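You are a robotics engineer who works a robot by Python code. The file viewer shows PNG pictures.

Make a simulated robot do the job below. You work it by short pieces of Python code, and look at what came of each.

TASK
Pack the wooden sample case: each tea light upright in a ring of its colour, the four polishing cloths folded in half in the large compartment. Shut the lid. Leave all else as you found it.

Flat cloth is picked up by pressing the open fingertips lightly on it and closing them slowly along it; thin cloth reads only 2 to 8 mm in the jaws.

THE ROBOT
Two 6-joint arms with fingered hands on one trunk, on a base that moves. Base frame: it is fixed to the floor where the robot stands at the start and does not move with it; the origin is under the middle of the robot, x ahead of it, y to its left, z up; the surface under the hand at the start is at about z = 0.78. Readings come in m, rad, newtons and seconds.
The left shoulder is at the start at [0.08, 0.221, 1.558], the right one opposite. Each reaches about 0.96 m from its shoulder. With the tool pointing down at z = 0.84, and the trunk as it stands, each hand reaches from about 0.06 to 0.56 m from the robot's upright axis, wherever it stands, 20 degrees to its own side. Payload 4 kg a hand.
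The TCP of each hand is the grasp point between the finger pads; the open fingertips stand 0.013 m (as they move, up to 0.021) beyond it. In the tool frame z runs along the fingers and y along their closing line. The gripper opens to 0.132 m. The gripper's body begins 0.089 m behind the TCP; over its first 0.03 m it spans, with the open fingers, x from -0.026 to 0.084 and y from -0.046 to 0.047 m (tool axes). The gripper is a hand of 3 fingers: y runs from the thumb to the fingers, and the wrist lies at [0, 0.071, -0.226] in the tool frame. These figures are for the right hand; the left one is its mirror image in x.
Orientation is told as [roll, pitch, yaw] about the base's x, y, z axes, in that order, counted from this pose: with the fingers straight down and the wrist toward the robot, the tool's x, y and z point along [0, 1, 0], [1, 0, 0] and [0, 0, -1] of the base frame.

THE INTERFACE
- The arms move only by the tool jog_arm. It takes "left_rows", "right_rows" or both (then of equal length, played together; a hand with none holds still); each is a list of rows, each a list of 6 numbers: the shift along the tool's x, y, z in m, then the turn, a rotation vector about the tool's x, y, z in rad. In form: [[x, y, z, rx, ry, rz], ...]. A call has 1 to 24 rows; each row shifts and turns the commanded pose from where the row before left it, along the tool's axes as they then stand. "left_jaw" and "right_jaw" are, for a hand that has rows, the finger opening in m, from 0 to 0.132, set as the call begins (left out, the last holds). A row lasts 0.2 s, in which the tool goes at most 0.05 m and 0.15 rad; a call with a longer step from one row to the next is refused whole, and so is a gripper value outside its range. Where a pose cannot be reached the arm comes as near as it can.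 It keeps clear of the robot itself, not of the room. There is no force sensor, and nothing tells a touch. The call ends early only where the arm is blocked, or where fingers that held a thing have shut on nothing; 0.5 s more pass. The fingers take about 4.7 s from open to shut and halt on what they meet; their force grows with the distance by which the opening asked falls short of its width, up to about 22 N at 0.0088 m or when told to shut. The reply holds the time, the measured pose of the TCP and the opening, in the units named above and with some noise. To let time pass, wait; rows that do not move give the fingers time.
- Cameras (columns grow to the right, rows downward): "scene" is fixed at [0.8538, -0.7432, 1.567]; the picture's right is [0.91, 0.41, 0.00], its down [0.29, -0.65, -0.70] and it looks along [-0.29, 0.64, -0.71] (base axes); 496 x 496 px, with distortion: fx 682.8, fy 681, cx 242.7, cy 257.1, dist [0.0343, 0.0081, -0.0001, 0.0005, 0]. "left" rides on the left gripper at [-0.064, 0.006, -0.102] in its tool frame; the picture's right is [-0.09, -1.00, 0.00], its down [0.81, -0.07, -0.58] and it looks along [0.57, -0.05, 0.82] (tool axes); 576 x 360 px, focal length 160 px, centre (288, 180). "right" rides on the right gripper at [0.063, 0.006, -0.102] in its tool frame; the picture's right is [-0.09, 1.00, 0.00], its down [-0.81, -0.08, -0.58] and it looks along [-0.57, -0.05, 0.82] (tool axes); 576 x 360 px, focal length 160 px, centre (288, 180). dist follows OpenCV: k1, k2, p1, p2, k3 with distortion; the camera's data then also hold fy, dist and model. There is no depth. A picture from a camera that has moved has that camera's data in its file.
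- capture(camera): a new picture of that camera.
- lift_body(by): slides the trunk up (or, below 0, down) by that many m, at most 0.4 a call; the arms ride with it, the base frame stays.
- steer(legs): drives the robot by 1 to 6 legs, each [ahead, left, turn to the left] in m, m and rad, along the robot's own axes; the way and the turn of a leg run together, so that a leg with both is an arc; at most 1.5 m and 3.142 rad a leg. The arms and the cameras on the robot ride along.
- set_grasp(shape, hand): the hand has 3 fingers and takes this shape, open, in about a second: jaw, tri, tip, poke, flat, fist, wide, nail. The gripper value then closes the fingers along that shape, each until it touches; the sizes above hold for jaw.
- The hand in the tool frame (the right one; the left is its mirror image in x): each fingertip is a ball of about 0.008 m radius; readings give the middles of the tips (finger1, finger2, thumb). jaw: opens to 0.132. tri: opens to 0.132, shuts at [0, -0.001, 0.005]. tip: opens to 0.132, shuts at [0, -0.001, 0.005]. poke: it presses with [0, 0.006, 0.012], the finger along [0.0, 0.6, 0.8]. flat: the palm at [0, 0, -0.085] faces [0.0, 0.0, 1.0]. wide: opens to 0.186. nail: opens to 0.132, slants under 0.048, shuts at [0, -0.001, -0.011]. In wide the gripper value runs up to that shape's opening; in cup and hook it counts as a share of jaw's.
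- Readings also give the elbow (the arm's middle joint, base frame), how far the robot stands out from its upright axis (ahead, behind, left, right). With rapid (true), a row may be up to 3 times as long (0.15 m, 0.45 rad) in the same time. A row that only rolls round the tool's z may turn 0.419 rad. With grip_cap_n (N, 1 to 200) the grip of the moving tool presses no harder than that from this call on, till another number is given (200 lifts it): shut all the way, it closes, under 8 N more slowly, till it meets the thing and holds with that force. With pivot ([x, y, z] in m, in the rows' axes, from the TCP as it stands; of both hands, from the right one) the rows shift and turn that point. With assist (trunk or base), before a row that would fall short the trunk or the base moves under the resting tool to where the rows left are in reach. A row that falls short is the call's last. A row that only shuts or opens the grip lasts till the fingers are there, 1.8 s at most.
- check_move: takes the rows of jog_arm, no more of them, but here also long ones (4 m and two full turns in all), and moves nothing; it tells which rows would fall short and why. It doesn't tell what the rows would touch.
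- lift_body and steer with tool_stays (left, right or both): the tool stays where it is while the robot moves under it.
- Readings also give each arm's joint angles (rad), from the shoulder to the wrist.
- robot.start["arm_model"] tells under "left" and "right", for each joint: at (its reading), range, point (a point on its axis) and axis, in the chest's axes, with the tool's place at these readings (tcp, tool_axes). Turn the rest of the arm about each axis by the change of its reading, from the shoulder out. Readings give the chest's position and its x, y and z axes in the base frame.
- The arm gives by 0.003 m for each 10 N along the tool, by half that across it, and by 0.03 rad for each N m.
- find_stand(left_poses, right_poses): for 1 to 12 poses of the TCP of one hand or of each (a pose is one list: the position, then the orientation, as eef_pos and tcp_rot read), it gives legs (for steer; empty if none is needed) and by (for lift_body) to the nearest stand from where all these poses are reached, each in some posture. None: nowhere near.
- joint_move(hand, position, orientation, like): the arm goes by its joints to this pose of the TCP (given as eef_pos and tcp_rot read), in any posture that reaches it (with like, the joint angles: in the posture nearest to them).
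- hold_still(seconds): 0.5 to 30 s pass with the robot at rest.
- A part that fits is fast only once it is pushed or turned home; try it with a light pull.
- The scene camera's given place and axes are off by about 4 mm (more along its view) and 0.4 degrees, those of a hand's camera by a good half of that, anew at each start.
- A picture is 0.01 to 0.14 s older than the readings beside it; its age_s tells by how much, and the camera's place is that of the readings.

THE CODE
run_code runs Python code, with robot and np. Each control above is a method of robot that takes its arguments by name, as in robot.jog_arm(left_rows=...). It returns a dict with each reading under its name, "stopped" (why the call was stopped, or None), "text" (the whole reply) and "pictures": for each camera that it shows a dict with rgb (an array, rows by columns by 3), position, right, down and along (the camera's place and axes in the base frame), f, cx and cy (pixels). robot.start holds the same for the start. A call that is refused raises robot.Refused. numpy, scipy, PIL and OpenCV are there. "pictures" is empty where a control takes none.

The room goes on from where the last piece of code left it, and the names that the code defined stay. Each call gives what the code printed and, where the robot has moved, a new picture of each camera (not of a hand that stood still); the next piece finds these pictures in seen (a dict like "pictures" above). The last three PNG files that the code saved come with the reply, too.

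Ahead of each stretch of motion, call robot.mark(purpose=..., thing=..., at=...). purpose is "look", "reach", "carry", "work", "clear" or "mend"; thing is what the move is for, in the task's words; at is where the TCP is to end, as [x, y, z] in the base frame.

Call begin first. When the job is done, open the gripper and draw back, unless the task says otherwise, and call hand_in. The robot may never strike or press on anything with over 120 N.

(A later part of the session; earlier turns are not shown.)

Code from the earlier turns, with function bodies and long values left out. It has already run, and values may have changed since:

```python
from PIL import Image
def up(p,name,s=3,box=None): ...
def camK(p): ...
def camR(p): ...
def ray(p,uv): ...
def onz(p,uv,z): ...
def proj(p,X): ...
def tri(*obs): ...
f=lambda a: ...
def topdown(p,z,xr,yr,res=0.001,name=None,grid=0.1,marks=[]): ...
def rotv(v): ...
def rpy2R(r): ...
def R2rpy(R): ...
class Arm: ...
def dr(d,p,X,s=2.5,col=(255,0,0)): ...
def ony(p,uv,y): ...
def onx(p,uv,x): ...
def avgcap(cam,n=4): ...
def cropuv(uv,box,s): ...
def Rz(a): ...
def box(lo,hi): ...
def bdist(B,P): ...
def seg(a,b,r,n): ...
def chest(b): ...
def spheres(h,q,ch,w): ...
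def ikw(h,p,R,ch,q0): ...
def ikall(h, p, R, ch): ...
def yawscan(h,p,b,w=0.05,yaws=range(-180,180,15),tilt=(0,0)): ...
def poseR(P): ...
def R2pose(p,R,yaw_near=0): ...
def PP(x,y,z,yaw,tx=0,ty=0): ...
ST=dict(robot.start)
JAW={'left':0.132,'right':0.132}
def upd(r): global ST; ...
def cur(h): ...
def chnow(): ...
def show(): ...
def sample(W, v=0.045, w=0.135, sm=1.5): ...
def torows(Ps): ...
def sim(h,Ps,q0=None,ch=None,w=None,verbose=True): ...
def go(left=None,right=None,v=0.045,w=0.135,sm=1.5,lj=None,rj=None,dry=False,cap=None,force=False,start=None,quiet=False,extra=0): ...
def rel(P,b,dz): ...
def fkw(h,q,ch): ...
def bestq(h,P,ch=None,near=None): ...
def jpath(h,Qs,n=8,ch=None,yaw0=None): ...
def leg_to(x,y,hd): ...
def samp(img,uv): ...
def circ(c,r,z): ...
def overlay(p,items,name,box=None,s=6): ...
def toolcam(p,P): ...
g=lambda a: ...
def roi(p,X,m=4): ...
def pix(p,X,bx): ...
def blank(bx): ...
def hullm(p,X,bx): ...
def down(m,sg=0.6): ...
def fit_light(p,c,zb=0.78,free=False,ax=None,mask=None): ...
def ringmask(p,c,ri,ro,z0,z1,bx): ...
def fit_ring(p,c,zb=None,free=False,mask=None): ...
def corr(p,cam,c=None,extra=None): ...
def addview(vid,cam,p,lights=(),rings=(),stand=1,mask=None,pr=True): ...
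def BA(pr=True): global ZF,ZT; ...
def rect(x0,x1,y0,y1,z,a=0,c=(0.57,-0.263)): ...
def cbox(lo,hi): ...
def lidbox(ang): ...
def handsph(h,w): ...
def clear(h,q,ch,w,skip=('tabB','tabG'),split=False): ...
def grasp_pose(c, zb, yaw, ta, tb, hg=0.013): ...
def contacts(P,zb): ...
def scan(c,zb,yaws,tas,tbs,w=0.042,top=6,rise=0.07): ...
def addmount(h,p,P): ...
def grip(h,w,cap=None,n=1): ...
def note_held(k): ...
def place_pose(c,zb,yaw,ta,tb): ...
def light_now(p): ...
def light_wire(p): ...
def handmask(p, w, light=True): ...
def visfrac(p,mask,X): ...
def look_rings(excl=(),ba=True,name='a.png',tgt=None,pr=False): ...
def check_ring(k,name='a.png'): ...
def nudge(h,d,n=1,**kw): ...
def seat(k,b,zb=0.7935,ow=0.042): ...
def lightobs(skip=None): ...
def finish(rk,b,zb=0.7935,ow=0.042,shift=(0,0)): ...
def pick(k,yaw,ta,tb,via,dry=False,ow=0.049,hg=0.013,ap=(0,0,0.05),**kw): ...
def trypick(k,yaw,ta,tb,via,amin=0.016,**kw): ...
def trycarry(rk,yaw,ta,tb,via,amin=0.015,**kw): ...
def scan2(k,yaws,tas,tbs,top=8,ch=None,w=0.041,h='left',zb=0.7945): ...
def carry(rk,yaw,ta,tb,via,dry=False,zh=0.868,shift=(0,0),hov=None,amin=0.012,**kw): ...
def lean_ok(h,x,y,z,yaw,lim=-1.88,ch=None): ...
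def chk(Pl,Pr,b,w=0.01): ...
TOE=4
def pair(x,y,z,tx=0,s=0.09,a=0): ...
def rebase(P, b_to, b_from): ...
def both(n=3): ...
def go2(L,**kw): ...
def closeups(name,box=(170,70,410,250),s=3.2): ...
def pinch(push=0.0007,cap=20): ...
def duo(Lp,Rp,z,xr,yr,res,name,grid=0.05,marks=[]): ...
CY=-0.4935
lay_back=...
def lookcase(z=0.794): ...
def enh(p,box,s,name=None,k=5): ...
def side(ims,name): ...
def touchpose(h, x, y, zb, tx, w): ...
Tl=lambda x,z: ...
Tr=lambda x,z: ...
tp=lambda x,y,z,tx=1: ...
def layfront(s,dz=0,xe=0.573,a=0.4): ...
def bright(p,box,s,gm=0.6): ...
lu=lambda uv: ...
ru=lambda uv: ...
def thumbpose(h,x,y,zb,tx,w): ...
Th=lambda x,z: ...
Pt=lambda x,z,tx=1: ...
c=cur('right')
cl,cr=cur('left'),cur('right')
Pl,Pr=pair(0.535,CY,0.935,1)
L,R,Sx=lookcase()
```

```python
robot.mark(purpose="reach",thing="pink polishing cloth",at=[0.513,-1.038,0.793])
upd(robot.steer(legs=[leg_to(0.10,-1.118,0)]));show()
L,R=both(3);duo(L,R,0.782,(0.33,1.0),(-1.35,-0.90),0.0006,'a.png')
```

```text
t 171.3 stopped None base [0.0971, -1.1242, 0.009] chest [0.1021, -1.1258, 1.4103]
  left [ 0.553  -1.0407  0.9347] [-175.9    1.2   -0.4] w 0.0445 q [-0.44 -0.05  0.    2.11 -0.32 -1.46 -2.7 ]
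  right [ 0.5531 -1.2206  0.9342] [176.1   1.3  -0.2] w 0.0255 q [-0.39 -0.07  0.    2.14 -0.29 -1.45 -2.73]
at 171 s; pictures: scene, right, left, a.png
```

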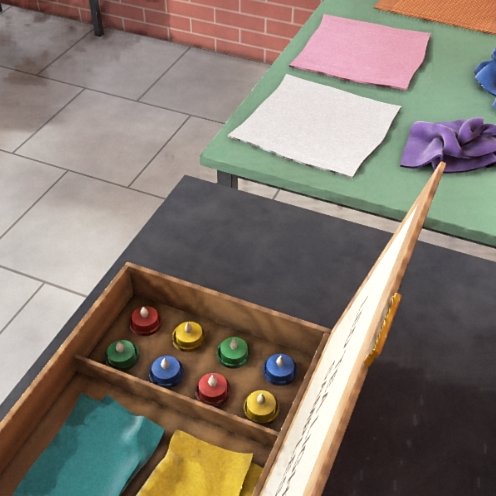

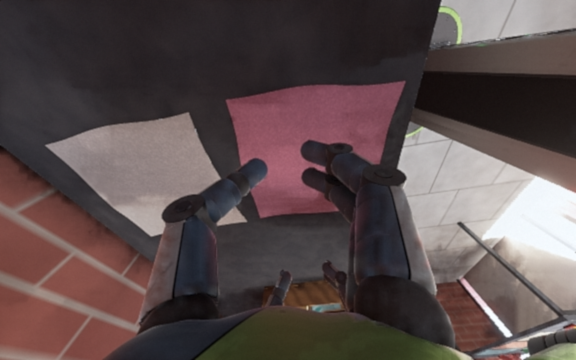

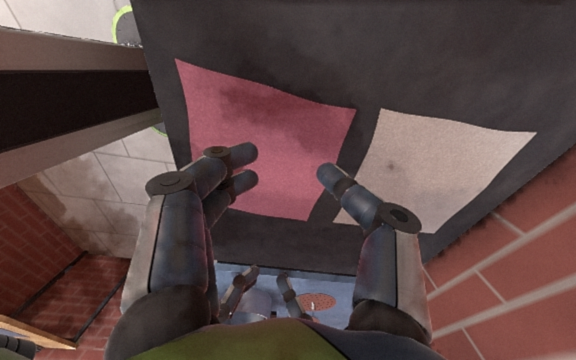

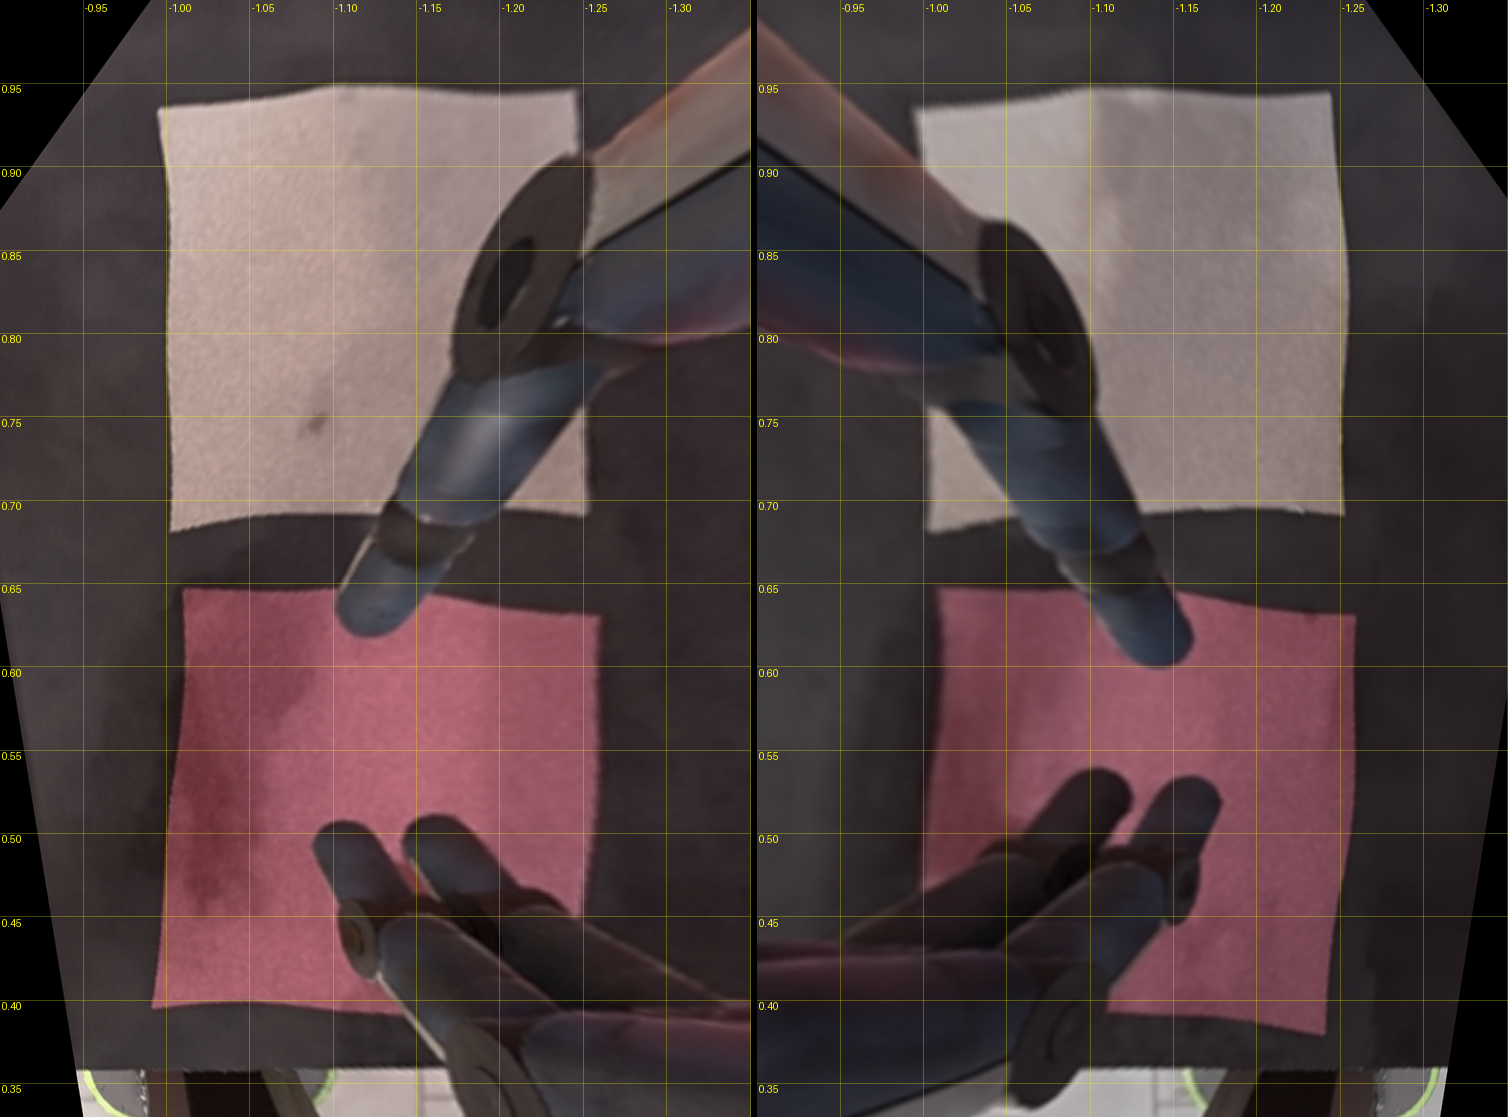

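```python
PC=dict(x=0.515-0.005,y=-1.130,a=-4.2);SP=0.09
pp_=lambda z,dx=0:pair(PC['x']+dx,PC['y'],z,1,s=SP,a=PC['a'])
go2([pp_(0.815),pp_(0.7935)],v=[0.04,0.012],lj=0.026,rj=0.026);show()
zl,zr=cur('left')[2],cur('right')[2]
if max(zl,zr)<0.7962 and min(zl,zr)>0.7925:
    robot.mark(purpose="work",thing="pink polishing cloth",at=[float(v) for v in pp_(0.794)[0][:3]])
    rows=[[0,0,0.0007,0,0,0]]+[[0.]*6]*5
    upd(robot.jog_arm(left_rows=rows,right_rows=rows,left_jaw=0.0,right_jaw=0.0,grip_cap_n=20));JAW.update(left=0.004,right=0.004);show()
    print(ST['left_fingertips'],ST['right_fingertips'])
    L,R=closeups('a.png',(240,110,350,220),6);duo(L,R,0.783,(0.35,0.68),(-1.30,-0.96),0.0005,'b.png')
```

```text
sim left: rows 7 err 0.0002 margin (0.306, 6, 1) dq 0.10 arm (0.0942, 'tabB', 48, 7) fingers (0.3644, 'cR', 29, 6) qend [-0.47 -0.2   0.    1.85 -0.33 -1.04 -2.6 ]
 sim right: rows 7 err 0.0002 margin (0.292, 6, 1) dq 0.09 arm (0.0942, 'tabB', 48, 7) fingers (0.3959, 'wall', 45, 0) qend [-0.48 -0.25  0.    1.88 -0.43 -1.1  -2.42]
  off left [ 0.7  1.6  1.8 -3.1 -5.4  1.2]
  off right [-0.   1.5  1.1  1.6 -2.3  8.2]
t 173.3 stopped None base [0.1013, -1.1249, 0.004] chest [0.1015, -1.1228, 1.4104]
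  left [ 0.5173 -1.0386  0.7953] [-180.4    0.7   -0. ] w 0.0255 q [-0.48 -0.21  0.    1.85 -0.33 -1.03 -2.6 ]
  right [ 0.5034 -1.2183  0.7946] [171.9   0.9   0.4] w 0.0263 q [-0.48 -0.25  0.    1.88 -0.44 -1.1  -2.42]
t 176.2 stopped stopped in row 3 (left hand): the held thing left the tool; the commanded pose is now the measured one base [0.1013, -1.1248, 0.004] chest [0.1016, -1.1227, 1.4103]
  left [ 0.5175 -1.038   0.7963] [-180.4    0.8   -0. ] w 0.0 q [-0.48 -0.21  0.    1.85 -0.33 -1.04 -2.6 ]
  right [ 0.5034 -1.2171  0.7947] [171.9   1.    0.4] w 0.0 q [-0.48 -0.25  0.    1.88 -0.44 -1.1  -2.42]
[[-0.012, 0.0018, 0.0065], [0.0118, 0.0004, 0.0053], [-0.0002, -0.0076, 0.0049]] [[0.0116, 0.0104, 0.0028], [-0.012, 0.0024, 0.0049], [0.0001, -0.0012, 0.0019]]
at 176 s; pictures: scene, right, left, a.png, b.png
```

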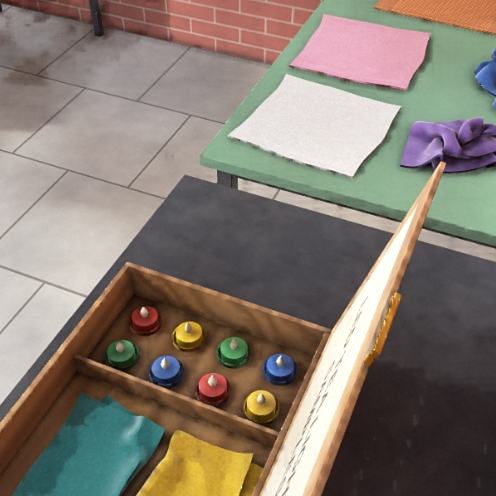

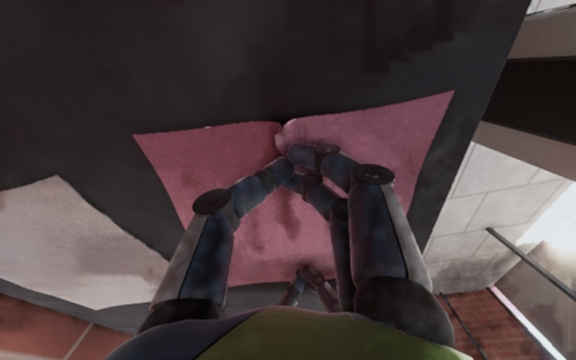

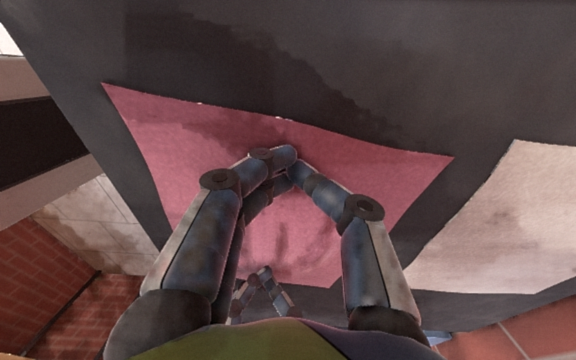

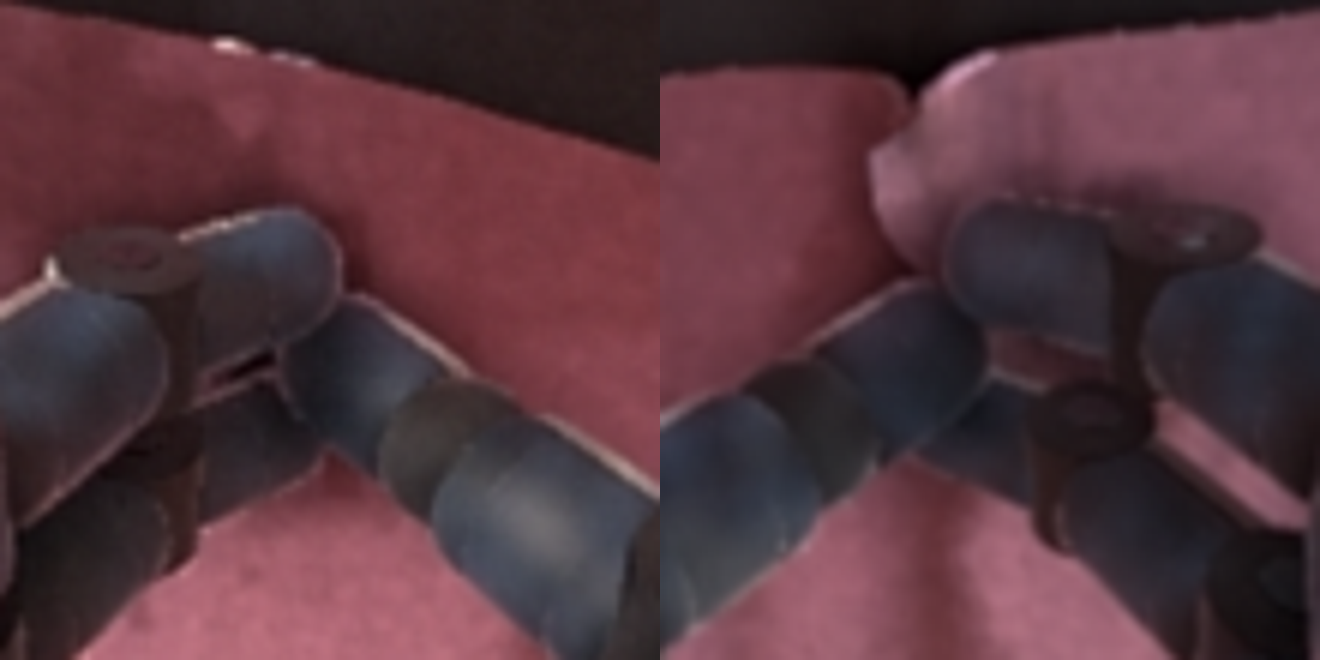

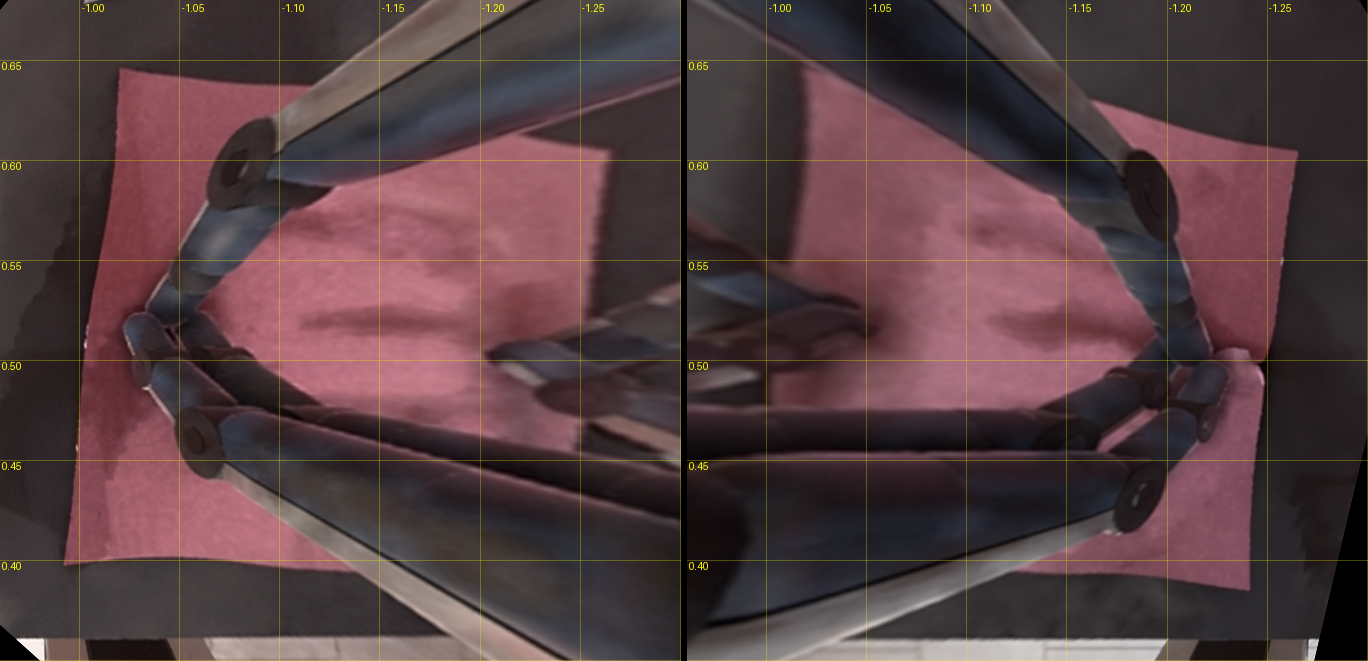

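```python
robot.mark(purpose="mend",thing="pink polishing cloth",at=[0.505,-1.038,0.793])
c=cur('left');Pn=PP(0.505,-1.038,0.793,-180.2,1,0)
go([c+[0,0,0.010,0,0,0],Pn+[0,0,0.013,0,0,0]],v=[0.01,0.004],sm=1,lj=0.043,extra=2);print(ST['left_width'])
go([Pn],v=0.008,sm=1);show()
rows=[[0,0,0.0007,0,0,0]]+[[0.]*6]*9
upd(robot.jog_arm(left_rows=rows,left_jaw=0.0,grip_cap_n=20));JAW.update(left=0.004);show()
print(ST['left_fingertips'],ST['right_fingertips'])
L,R=closeups('a.png',(240,110,350,220),6);duo(L,R,0.783,(0.35,0.68),(-1.30,-0.96),0.0005,'b.png')
```

```text
sim left: rows 6 err 0.0000 margin (0.386, 6, 2) dq 0.02 arm (0.0971, 'tabB', 48, 0) fingers (0.3619, 'cR', 29, 0) qend [-0.49 -0.23  0.    1.91 -0.33 -1.08 -2.6 ]
  off left [-0.5  0.2 -2.1 -3.1 -1.5 -0.1]
0.0424
 sim left: rows 3 err 0.0001 margin (0.41, 6, 1) dq 0.02 arm (0.0937, 'tabB', 48, 3) fingers (0.3617, 'cR', 29, 0) qend [-0.49 -0.23  0.    1.87 -0.34 -1.04 -2.58]
  off left [ 0.9  0.   2.6  5.1 -3.5  2. ]
t 178.8 stopped None base [0.1013, -1.1248, 0.004] chest [0.1016, -1.1226, 1.4104]
  left [ 0.5059 -1.038   0.7956] [-179.9    0.8    0.1] w 0.0424 q [-0.5  -0.24  0.    1.87 -0.35 -1.04 -2.57]
  right [ 0.5035 -1.2171  0.7949] [171.9   1.    0.4] w 0.0 q [-0.48 -0.25  0.    1.88 -0.44 -1.1  -2.42]
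t 182.7 stopped None base [0.1013, -1.1248, 0.004] chest [0.1015, -1.1228, 1.4103]
  left [ 0.5049 -1.0387  0.7936] [-180.     0.9    0.1] w 0.0055 q [-0.5  -0.24  0.    1.87 -0.35 -1.04 -2.57]
  right [ 0.5034 -1.2172  0.7948] [171.9   1.    0.4] w 0.0 q [-0.48 -0.25  0.    1.88 -0.44 -1.1  -2.42]
[[-0.0122, -0.0021, 0.002], [0.0121, -0.004, 0.0035], [0.0004, -0.0137, 0.002]] [[0.0116, 0.0104, 0.0028], [-0.012, 0.0024, 0.0049], [0.0001, -0.0012, 0.0019]]
at 183 s; pictures: scene, left, a.png, b.png
```

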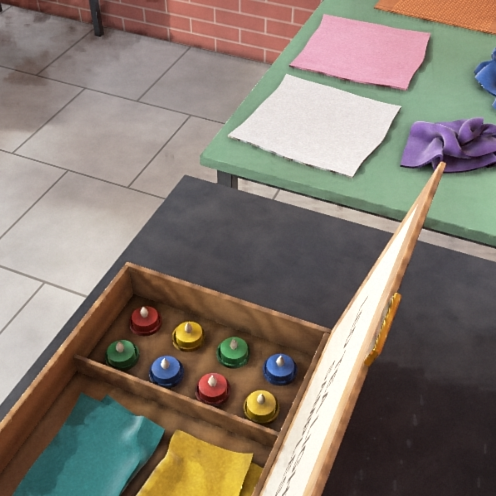

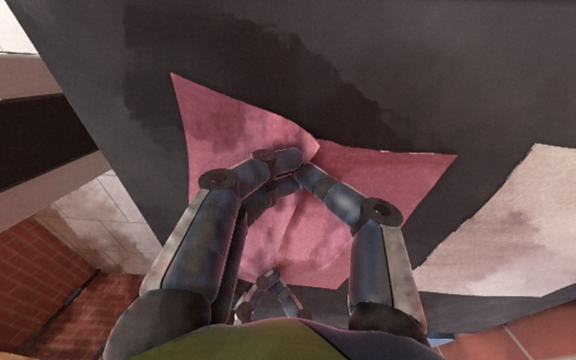

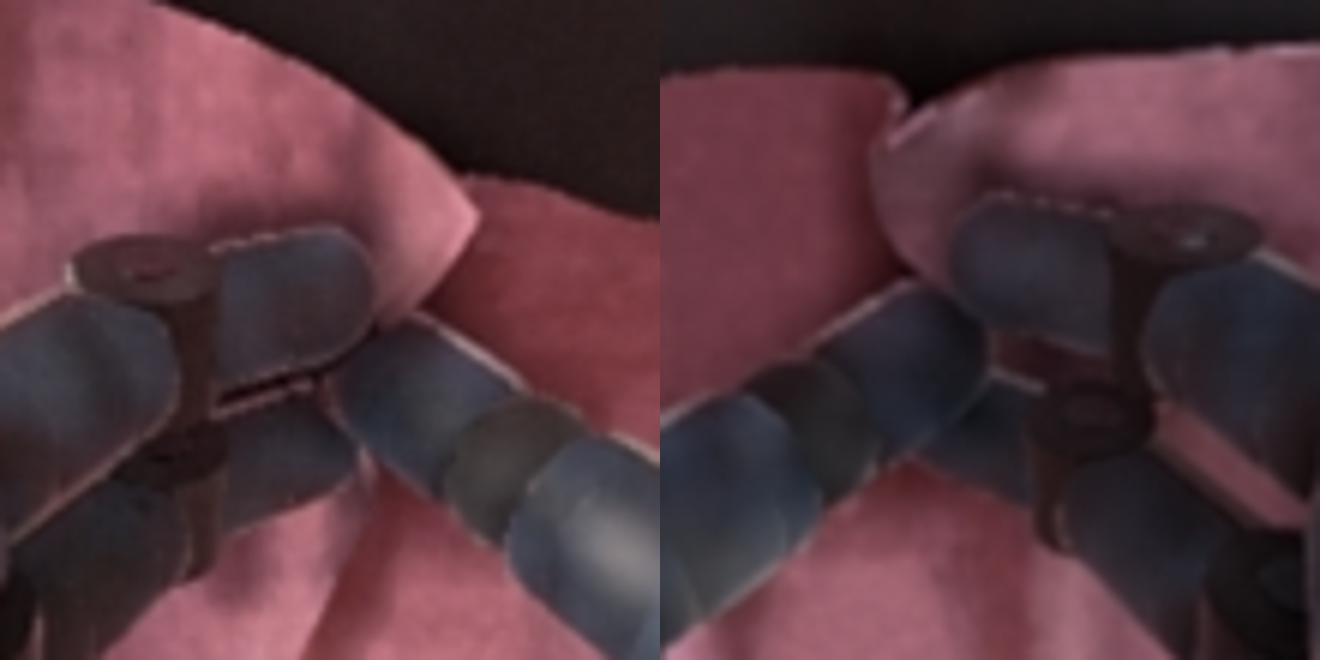

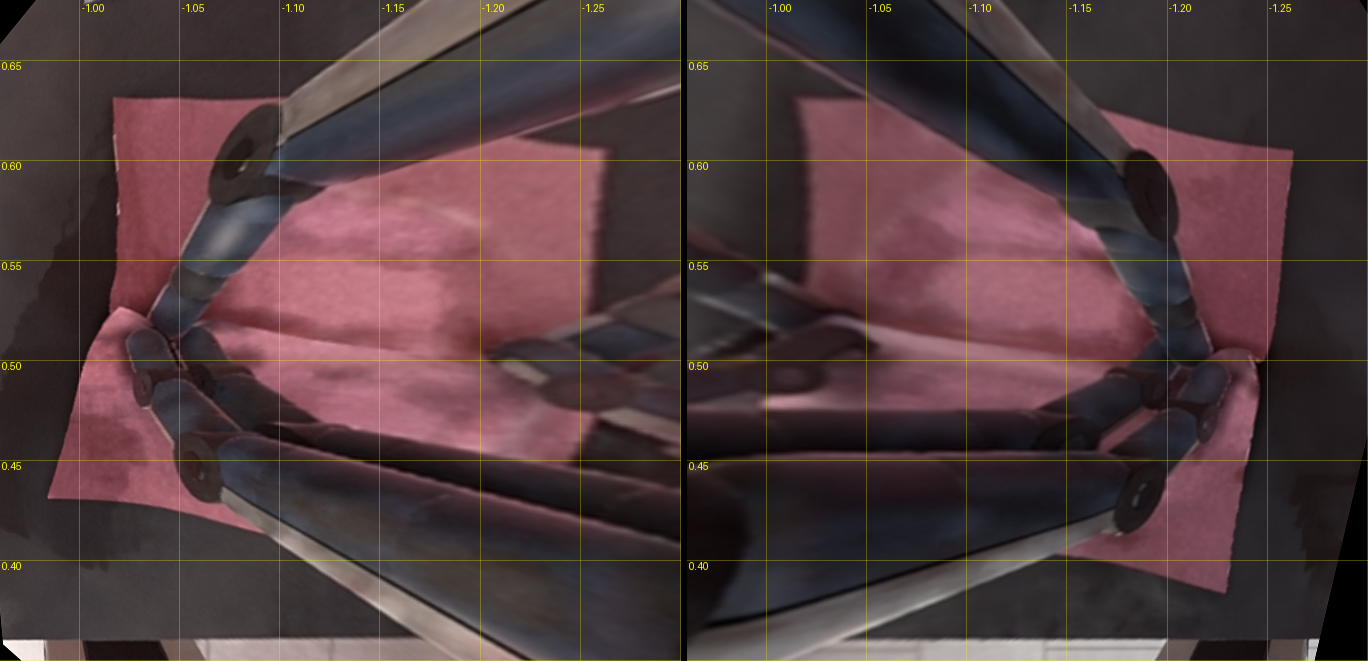

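```python
import inspect
show()
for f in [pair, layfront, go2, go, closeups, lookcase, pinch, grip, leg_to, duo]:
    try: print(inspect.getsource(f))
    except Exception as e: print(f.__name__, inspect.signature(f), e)
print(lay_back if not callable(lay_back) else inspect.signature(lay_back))
```

```text
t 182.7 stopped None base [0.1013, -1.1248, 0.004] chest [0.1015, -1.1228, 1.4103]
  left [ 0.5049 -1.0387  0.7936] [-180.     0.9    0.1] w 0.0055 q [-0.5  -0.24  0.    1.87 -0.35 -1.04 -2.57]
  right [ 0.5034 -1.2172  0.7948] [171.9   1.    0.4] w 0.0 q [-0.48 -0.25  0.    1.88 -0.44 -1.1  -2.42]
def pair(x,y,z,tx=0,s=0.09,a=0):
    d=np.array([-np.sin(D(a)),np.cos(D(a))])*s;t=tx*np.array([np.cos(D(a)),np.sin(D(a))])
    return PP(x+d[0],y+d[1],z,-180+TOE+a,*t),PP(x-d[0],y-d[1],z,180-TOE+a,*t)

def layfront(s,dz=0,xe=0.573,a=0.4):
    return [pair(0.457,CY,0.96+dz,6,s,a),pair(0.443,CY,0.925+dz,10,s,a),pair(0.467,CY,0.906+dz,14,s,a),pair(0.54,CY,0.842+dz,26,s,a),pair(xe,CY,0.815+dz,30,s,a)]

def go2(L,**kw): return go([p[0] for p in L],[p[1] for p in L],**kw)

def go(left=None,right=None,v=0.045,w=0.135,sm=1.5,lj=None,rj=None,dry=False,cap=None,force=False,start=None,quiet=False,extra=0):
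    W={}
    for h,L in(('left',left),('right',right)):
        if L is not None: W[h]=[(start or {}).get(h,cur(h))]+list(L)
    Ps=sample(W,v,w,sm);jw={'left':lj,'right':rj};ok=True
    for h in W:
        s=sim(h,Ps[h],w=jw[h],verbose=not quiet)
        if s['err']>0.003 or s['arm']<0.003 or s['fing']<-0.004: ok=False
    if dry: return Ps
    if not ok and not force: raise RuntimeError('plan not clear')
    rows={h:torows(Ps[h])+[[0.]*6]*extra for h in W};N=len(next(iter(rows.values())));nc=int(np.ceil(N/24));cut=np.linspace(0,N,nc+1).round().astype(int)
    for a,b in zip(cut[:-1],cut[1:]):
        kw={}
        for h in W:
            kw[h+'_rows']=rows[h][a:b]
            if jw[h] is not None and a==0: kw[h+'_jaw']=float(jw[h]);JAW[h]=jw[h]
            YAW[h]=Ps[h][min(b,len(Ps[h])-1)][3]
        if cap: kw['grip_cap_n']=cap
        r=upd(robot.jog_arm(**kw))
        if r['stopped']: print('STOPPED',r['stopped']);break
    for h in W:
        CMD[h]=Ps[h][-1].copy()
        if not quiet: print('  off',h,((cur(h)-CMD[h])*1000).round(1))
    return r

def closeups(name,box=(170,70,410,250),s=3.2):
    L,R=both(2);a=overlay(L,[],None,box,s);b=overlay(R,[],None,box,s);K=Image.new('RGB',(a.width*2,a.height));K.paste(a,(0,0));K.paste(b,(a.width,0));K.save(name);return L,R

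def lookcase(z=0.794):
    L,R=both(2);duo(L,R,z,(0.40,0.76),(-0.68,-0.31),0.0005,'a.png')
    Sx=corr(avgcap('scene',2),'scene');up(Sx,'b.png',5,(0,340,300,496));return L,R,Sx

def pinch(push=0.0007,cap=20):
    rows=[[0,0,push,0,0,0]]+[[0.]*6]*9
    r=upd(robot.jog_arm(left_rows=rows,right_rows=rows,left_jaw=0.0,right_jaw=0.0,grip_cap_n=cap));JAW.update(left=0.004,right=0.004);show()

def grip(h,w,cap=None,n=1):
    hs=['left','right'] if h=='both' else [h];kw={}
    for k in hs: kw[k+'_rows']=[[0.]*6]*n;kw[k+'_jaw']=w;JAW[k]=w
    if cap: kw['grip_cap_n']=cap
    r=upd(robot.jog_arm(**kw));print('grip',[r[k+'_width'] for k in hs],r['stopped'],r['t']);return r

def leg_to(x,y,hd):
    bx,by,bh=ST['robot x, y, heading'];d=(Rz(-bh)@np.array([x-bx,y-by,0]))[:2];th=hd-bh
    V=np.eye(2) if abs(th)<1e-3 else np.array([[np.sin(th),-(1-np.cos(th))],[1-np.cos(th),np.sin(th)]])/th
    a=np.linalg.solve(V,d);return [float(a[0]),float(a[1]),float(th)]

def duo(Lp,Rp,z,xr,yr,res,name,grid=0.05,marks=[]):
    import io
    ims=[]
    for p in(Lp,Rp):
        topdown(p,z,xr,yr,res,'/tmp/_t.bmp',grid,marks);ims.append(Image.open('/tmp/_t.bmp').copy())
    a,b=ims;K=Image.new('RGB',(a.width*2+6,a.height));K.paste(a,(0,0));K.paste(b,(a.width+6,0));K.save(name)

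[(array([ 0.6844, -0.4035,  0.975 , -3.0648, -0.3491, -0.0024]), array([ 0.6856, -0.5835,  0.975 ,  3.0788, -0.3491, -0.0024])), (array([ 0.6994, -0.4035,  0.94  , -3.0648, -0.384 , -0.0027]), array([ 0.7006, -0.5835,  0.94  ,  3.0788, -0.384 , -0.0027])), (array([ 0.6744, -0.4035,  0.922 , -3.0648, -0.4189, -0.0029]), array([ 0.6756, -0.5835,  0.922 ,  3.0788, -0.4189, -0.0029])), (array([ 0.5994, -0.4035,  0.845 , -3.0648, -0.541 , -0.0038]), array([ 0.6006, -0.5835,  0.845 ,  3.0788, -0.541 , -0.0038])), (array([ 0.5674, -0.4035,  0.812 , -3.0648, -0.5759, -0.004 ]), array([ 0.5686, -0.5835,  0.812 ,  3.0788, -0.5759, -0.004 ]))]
at 183 s; pictures: none, as the robot has not moved
```

```python
robot.mark(purpose="carry",thing="pink polishing cloth",at=[0.573,-0.49,0.825])
r=go2([pair(0.504,-1.128,0.845,0,0.089,-1.5)],v=0.015,w=0.06)
show()
L,R=closeups('a.png',(120,40,460,300),2.4)
```

```text
sim left: rows 5 err 0.0000 margin (0.429, 6, 1) dq 0.04 arm (0.0943, 'tabB', 48, 0) fingers (0.3628, 'cR', 30, 0) qend [-0.51 -0.23  0.    2.01 -0.36 -1.19 -2.57]
 sim right: rows 5 err 0.0000 margin (0.477, 6, 5) dq 0.04 arm (0.0955, 'tabB', 48, 0) fingers (0.4495, 'wall', 45, 0) qend [-0.48 -0.26  0.    2.04 -0.39 -1.2  -2.52]
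  off left [ 0.8  1.1 -1.2 -5.   5.1 -1.8]
  off right [ 0.2  0.6 -0.6 -3.6  1.8 -2.2]
t 184.9 stopped None base [0.1013, -1.1248, 0.004] chest [0.102, -1.1228, 1.4103]
  left [ 0.5071 -1.0379  0.8438] [-177.8    0.3   -0.1] w 0.0052 q [-0.51 -0.23  0.    2.01 -0.36 -1.18 -2.57]
  right [ 0.5019 -1.2164  0.8444] [174.3   0.1  -0.1] w 0.0 q [-0.48 -0.26  0.    2.04 -0.39 -1.19 -2.51]
at 185 s; pictures: scene, right, left, a.png
```

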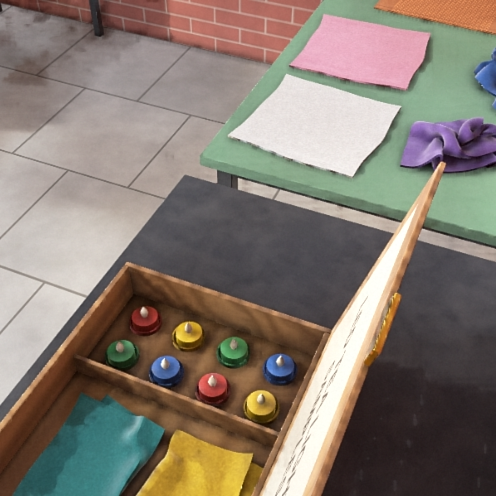

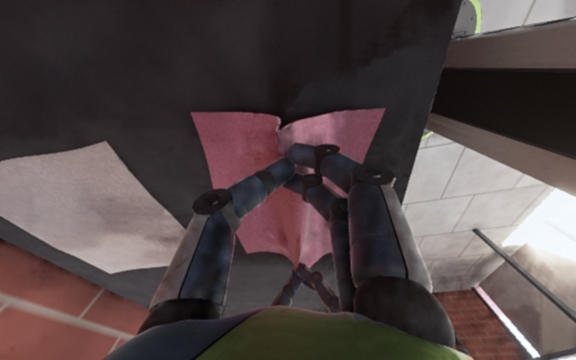

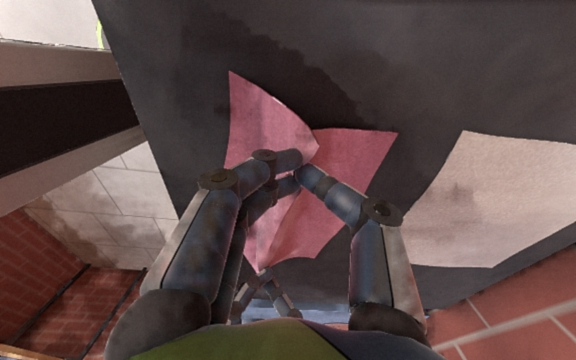

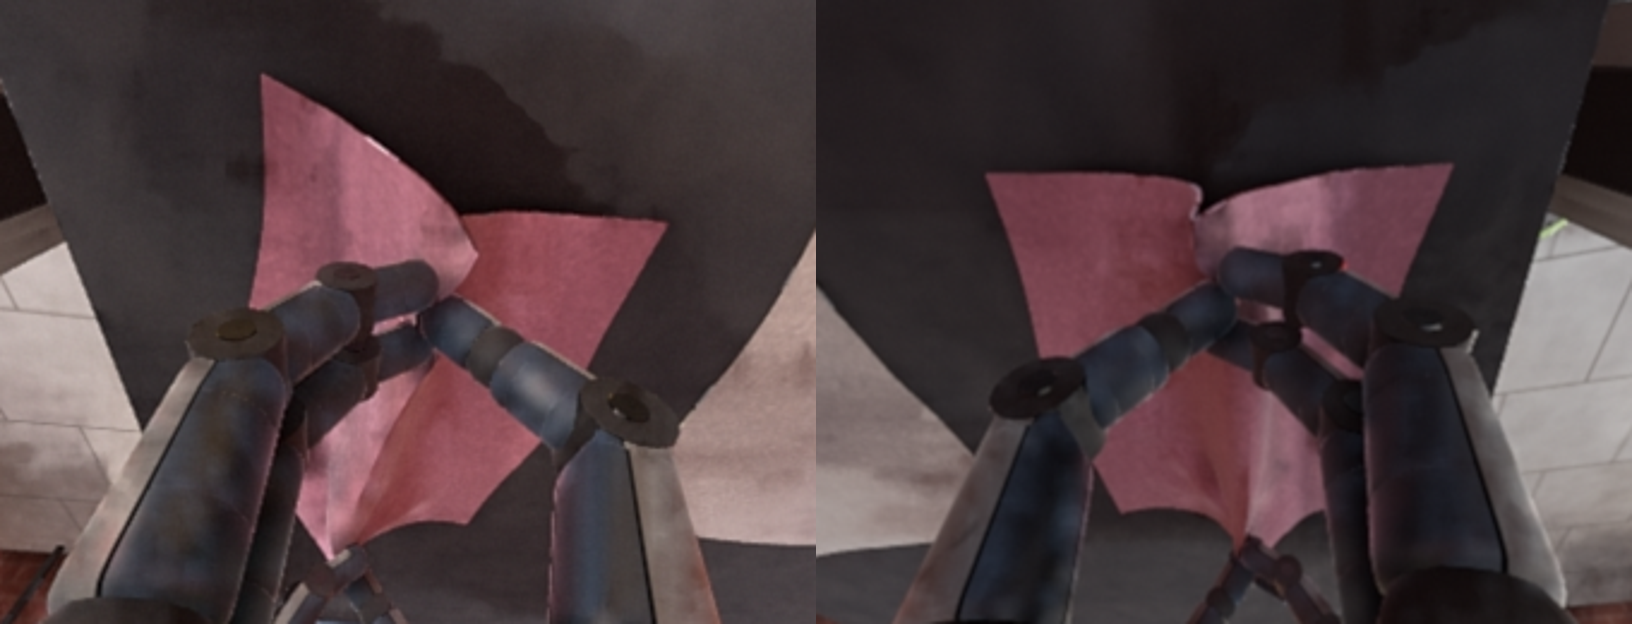

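```python
r=go2([pair(0.504,-1.128,0.90,0,0.089,-0.5),pair(0.50,-1.126,1.0,2,0.089,0.2)],v=0.025,w=0.06,sm=2)
show()
L,R=closeups('a.png',(120,40,460,340),2.4)
```

```text
sim left: rows 9 err 0.0001 margin (0.212, 3, 9) dq 0.08 arm (0.1447, 'tabB', 48, 0) fingers (0.3655, 'cR', 19, 0) qend [-0.51 -0.07  0.    2.35 -0.34 -1.7  -2.72]
 sim right: rows 9 err 0.0001 margin (0.194, 3, 9) dq 0.08 arm (0.1454, 'tabB', 48, 0) fingers (0.4505, 'wall', 45, 4) qend [-0.47 -0.08  0.    2.37 -0.33 -1.69 -2.74]
  off left [ 0.  -0.2 -0.7  2.3 -2.   2.4]
  off right [-0.   0.4  0.5  6.8 -4.7  3.1]
t 187.2 stopped None base [0.1013, -1.1248, 0.004] chest [0.1023, -1.1227, 1.4103]
  left [ 0.4997 -1.0372  0.9993] [-175.7    1.9    0.1] w 0.0052 q [-0.51 -0.08  0.    2.36 -0.35 -1.69 -2.71]
  right [ 0.5003 -1.2146  1.0005] [176.6   1.7   0.2] w 0.0 q [-0.48 -0.1   0.    2.38 -0.33 -1.68 -2.74]
at 188 s; pictures: scene, right, left, a.png
```

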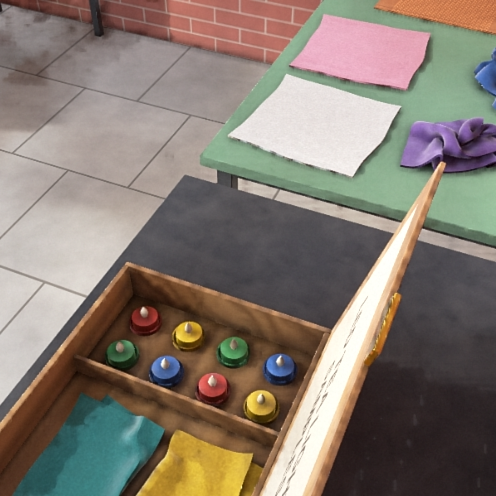

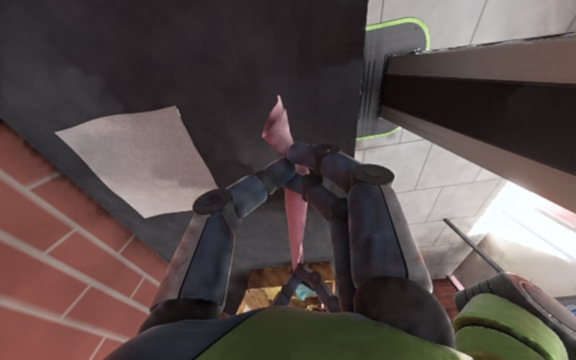

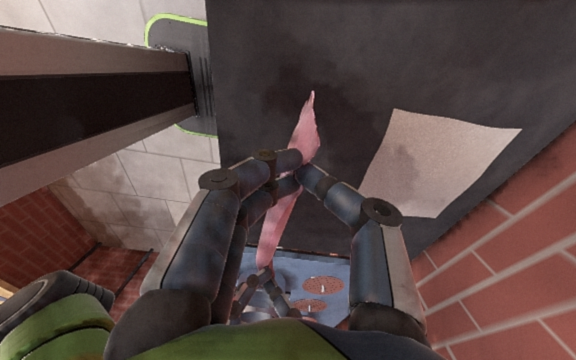

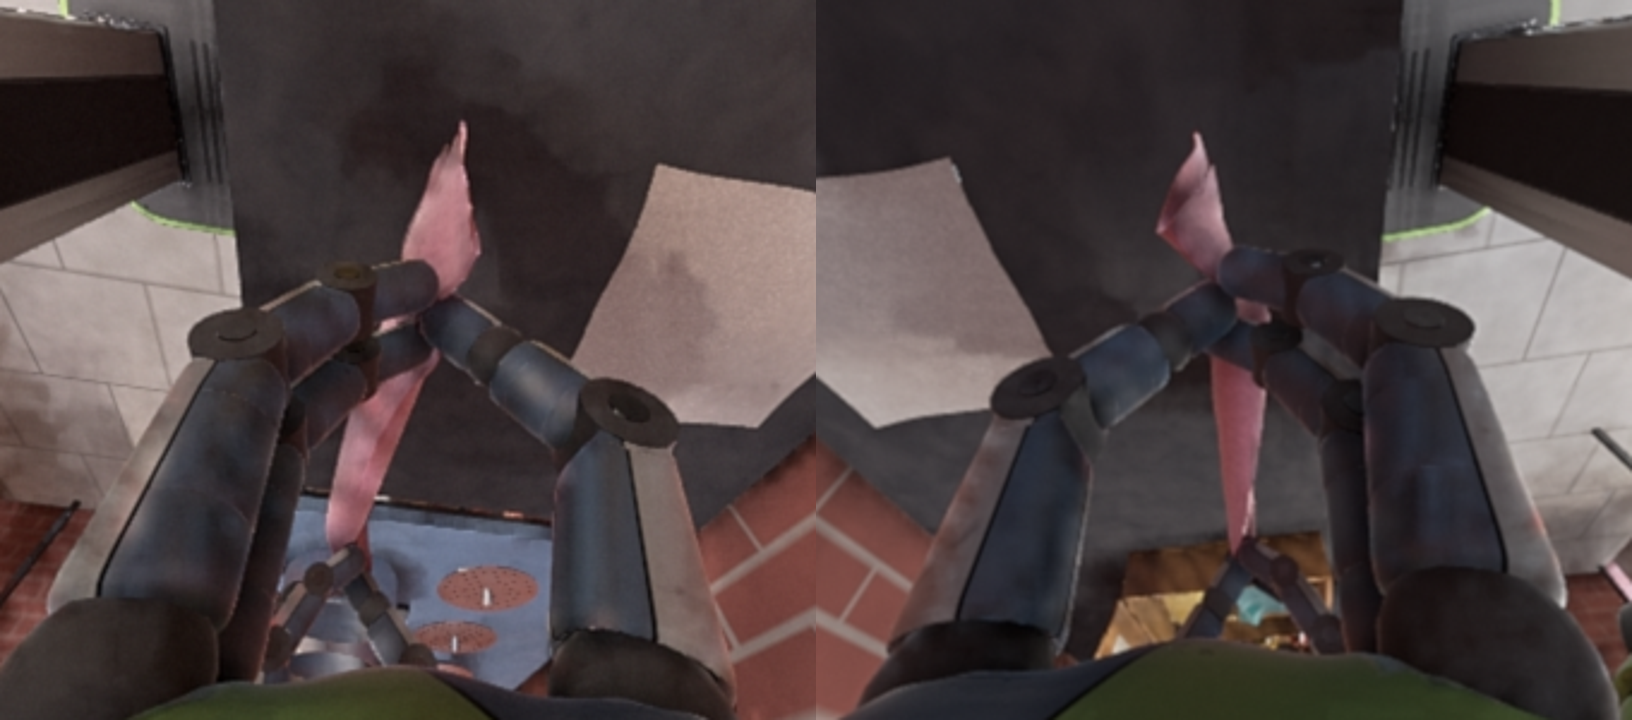

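```python
r=upd(robot.steer(legs=[leg_to(0.085,-0.487,0)]));show()
L,R=closeups('a.png',(120,40,460,340),2.4)
Sx=corr(avgcap('scene',2),'scene');up(Sx,'b.png',3,(0,150,330,496))
```

```text
t 191.4 stopped None base [0.0848, -0.4793, -0.001] chest [0.0848, -0.4788, 1.4103]
  left [ 0.4833 -0.3978  0.9993] [-176.5    1.9    0.1] w 0.0052 q [-0.51 -0.08  0.    2.36 -0.35 -1.69 -2.71]
  right [ 0.4816 -0.5757  0.9999] [175.9   1.8   0.2] w 0.0 q [-0.48 -0.1   0.    2.38 -0.33 -1.68 -2.74]
at 192 s; pictures: scene, right, left, a.png, b.png
```

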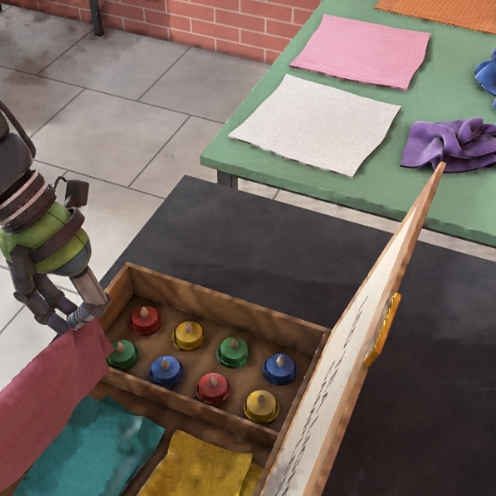

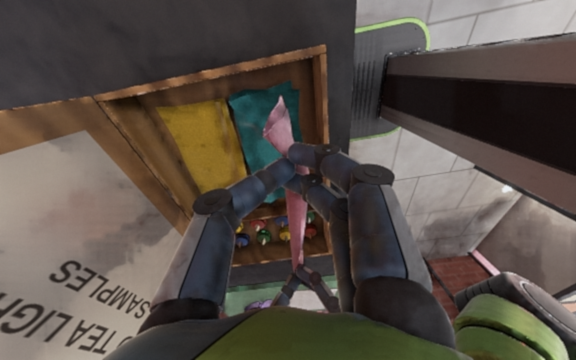

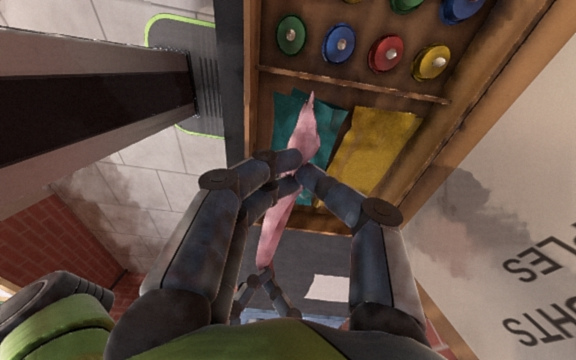

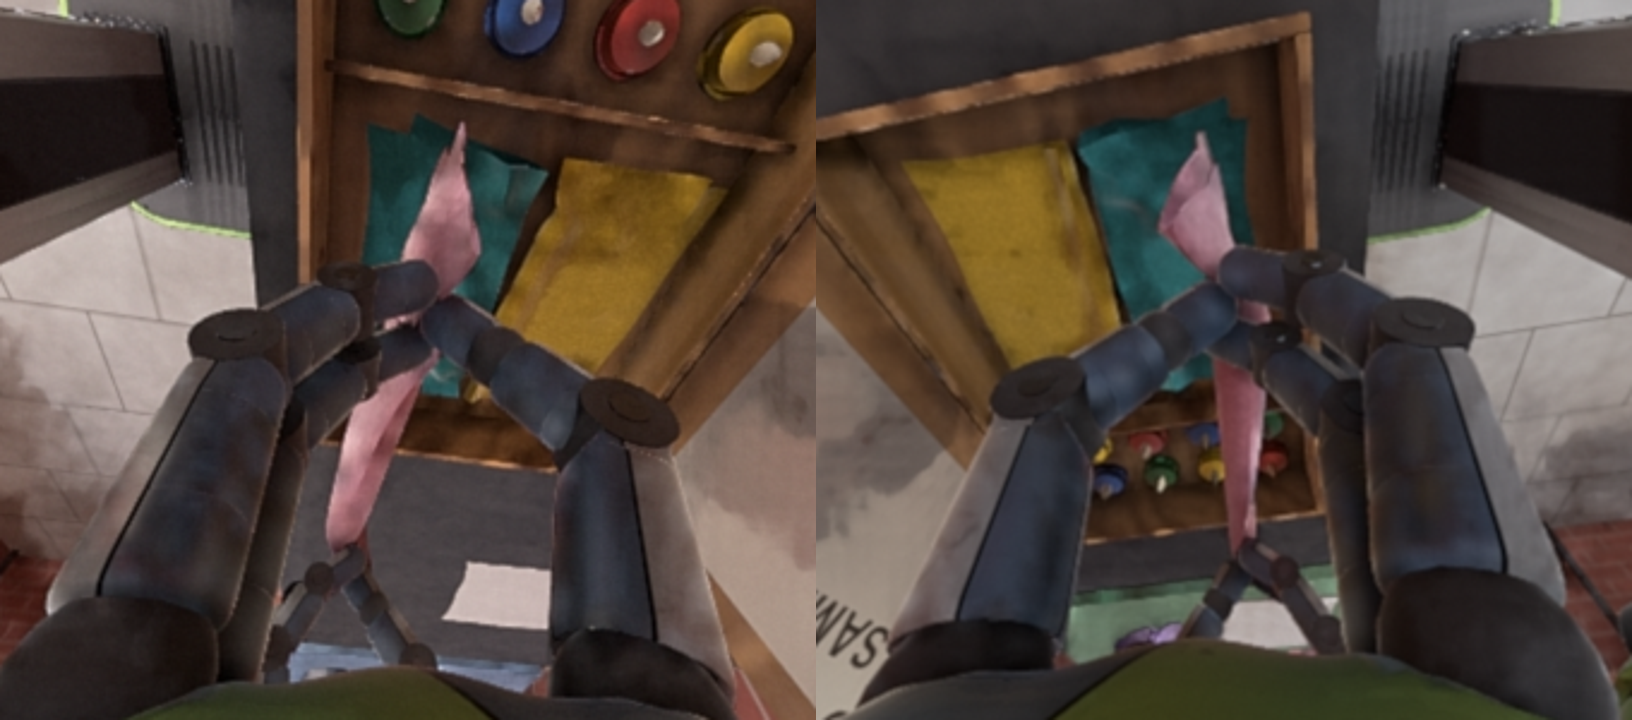

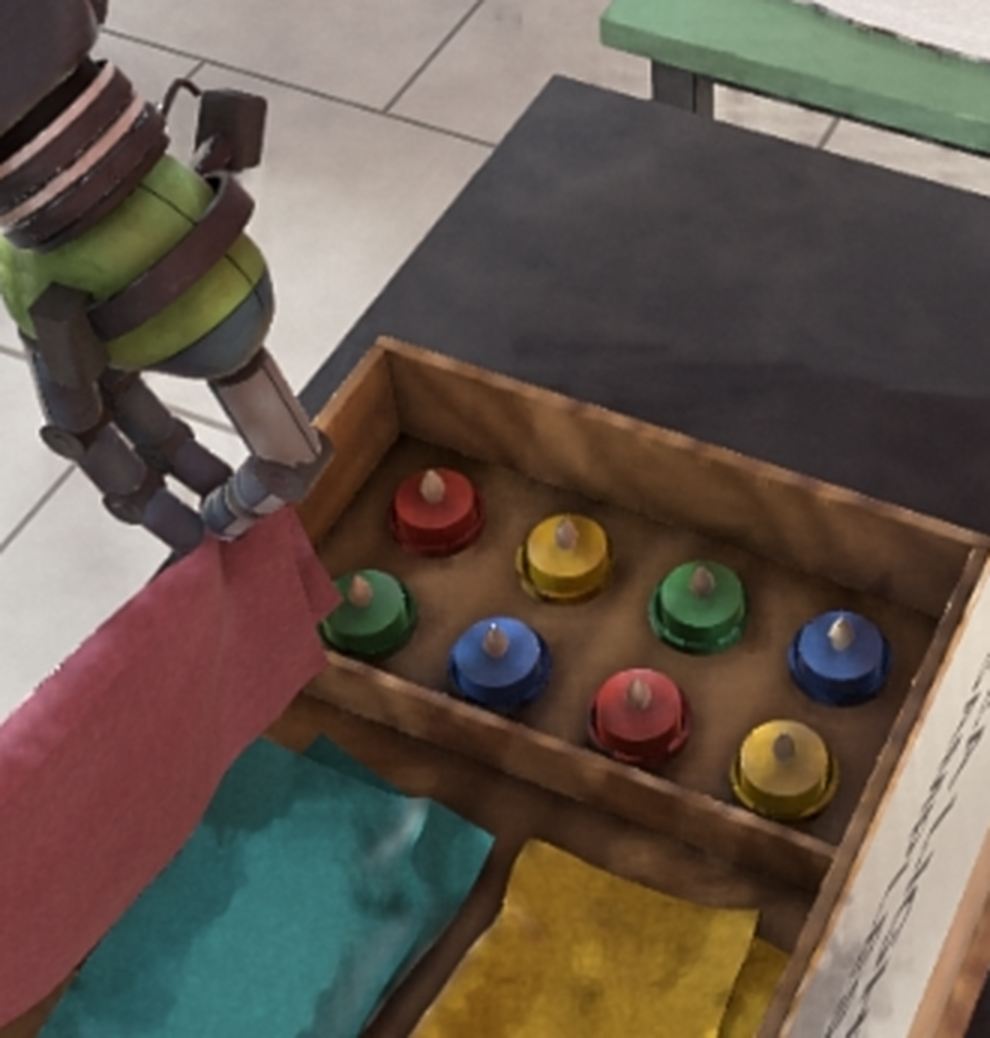

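```python
up(Sx,'b.png',8,(30,300,150,420))
for nm,uv in dict(far=(110,371.7),near=(113.3,350),top=(97,318)).items():
    print(nm,[np.round(onx(Sx,uv,x),3) for x in (0.475,0.485,0.495)])
a=overlay(L,[],None,(270,70,350,180),9);b=overlay(R,[],None,(240,70,320,180),9);K=Image.new('RGB',(a.width*2,a.height));K.paste(a,(0,0));K.paste(b,(a.width,0));K.save('a.png')
```

```text
far [array([ 0.475, -0.34 ,  0.816]), array([ 0.485, -0.35 ,  0.836]), array([ 0.495, -0.361,  0.856])]
near [array([ 0.475, -0.324,  0.845]), array([ 0.485, -0.335,  0.864]), array([ 0.495, -0.346,  0.883])]
top [array([ 0.475, -0.34 ,  0.929]), array([ 0.485, -0.35 ,  0.946]), array([ 0.495, -0.361,  0.963])]
at 192 s; pictures: b.png, a.png
```

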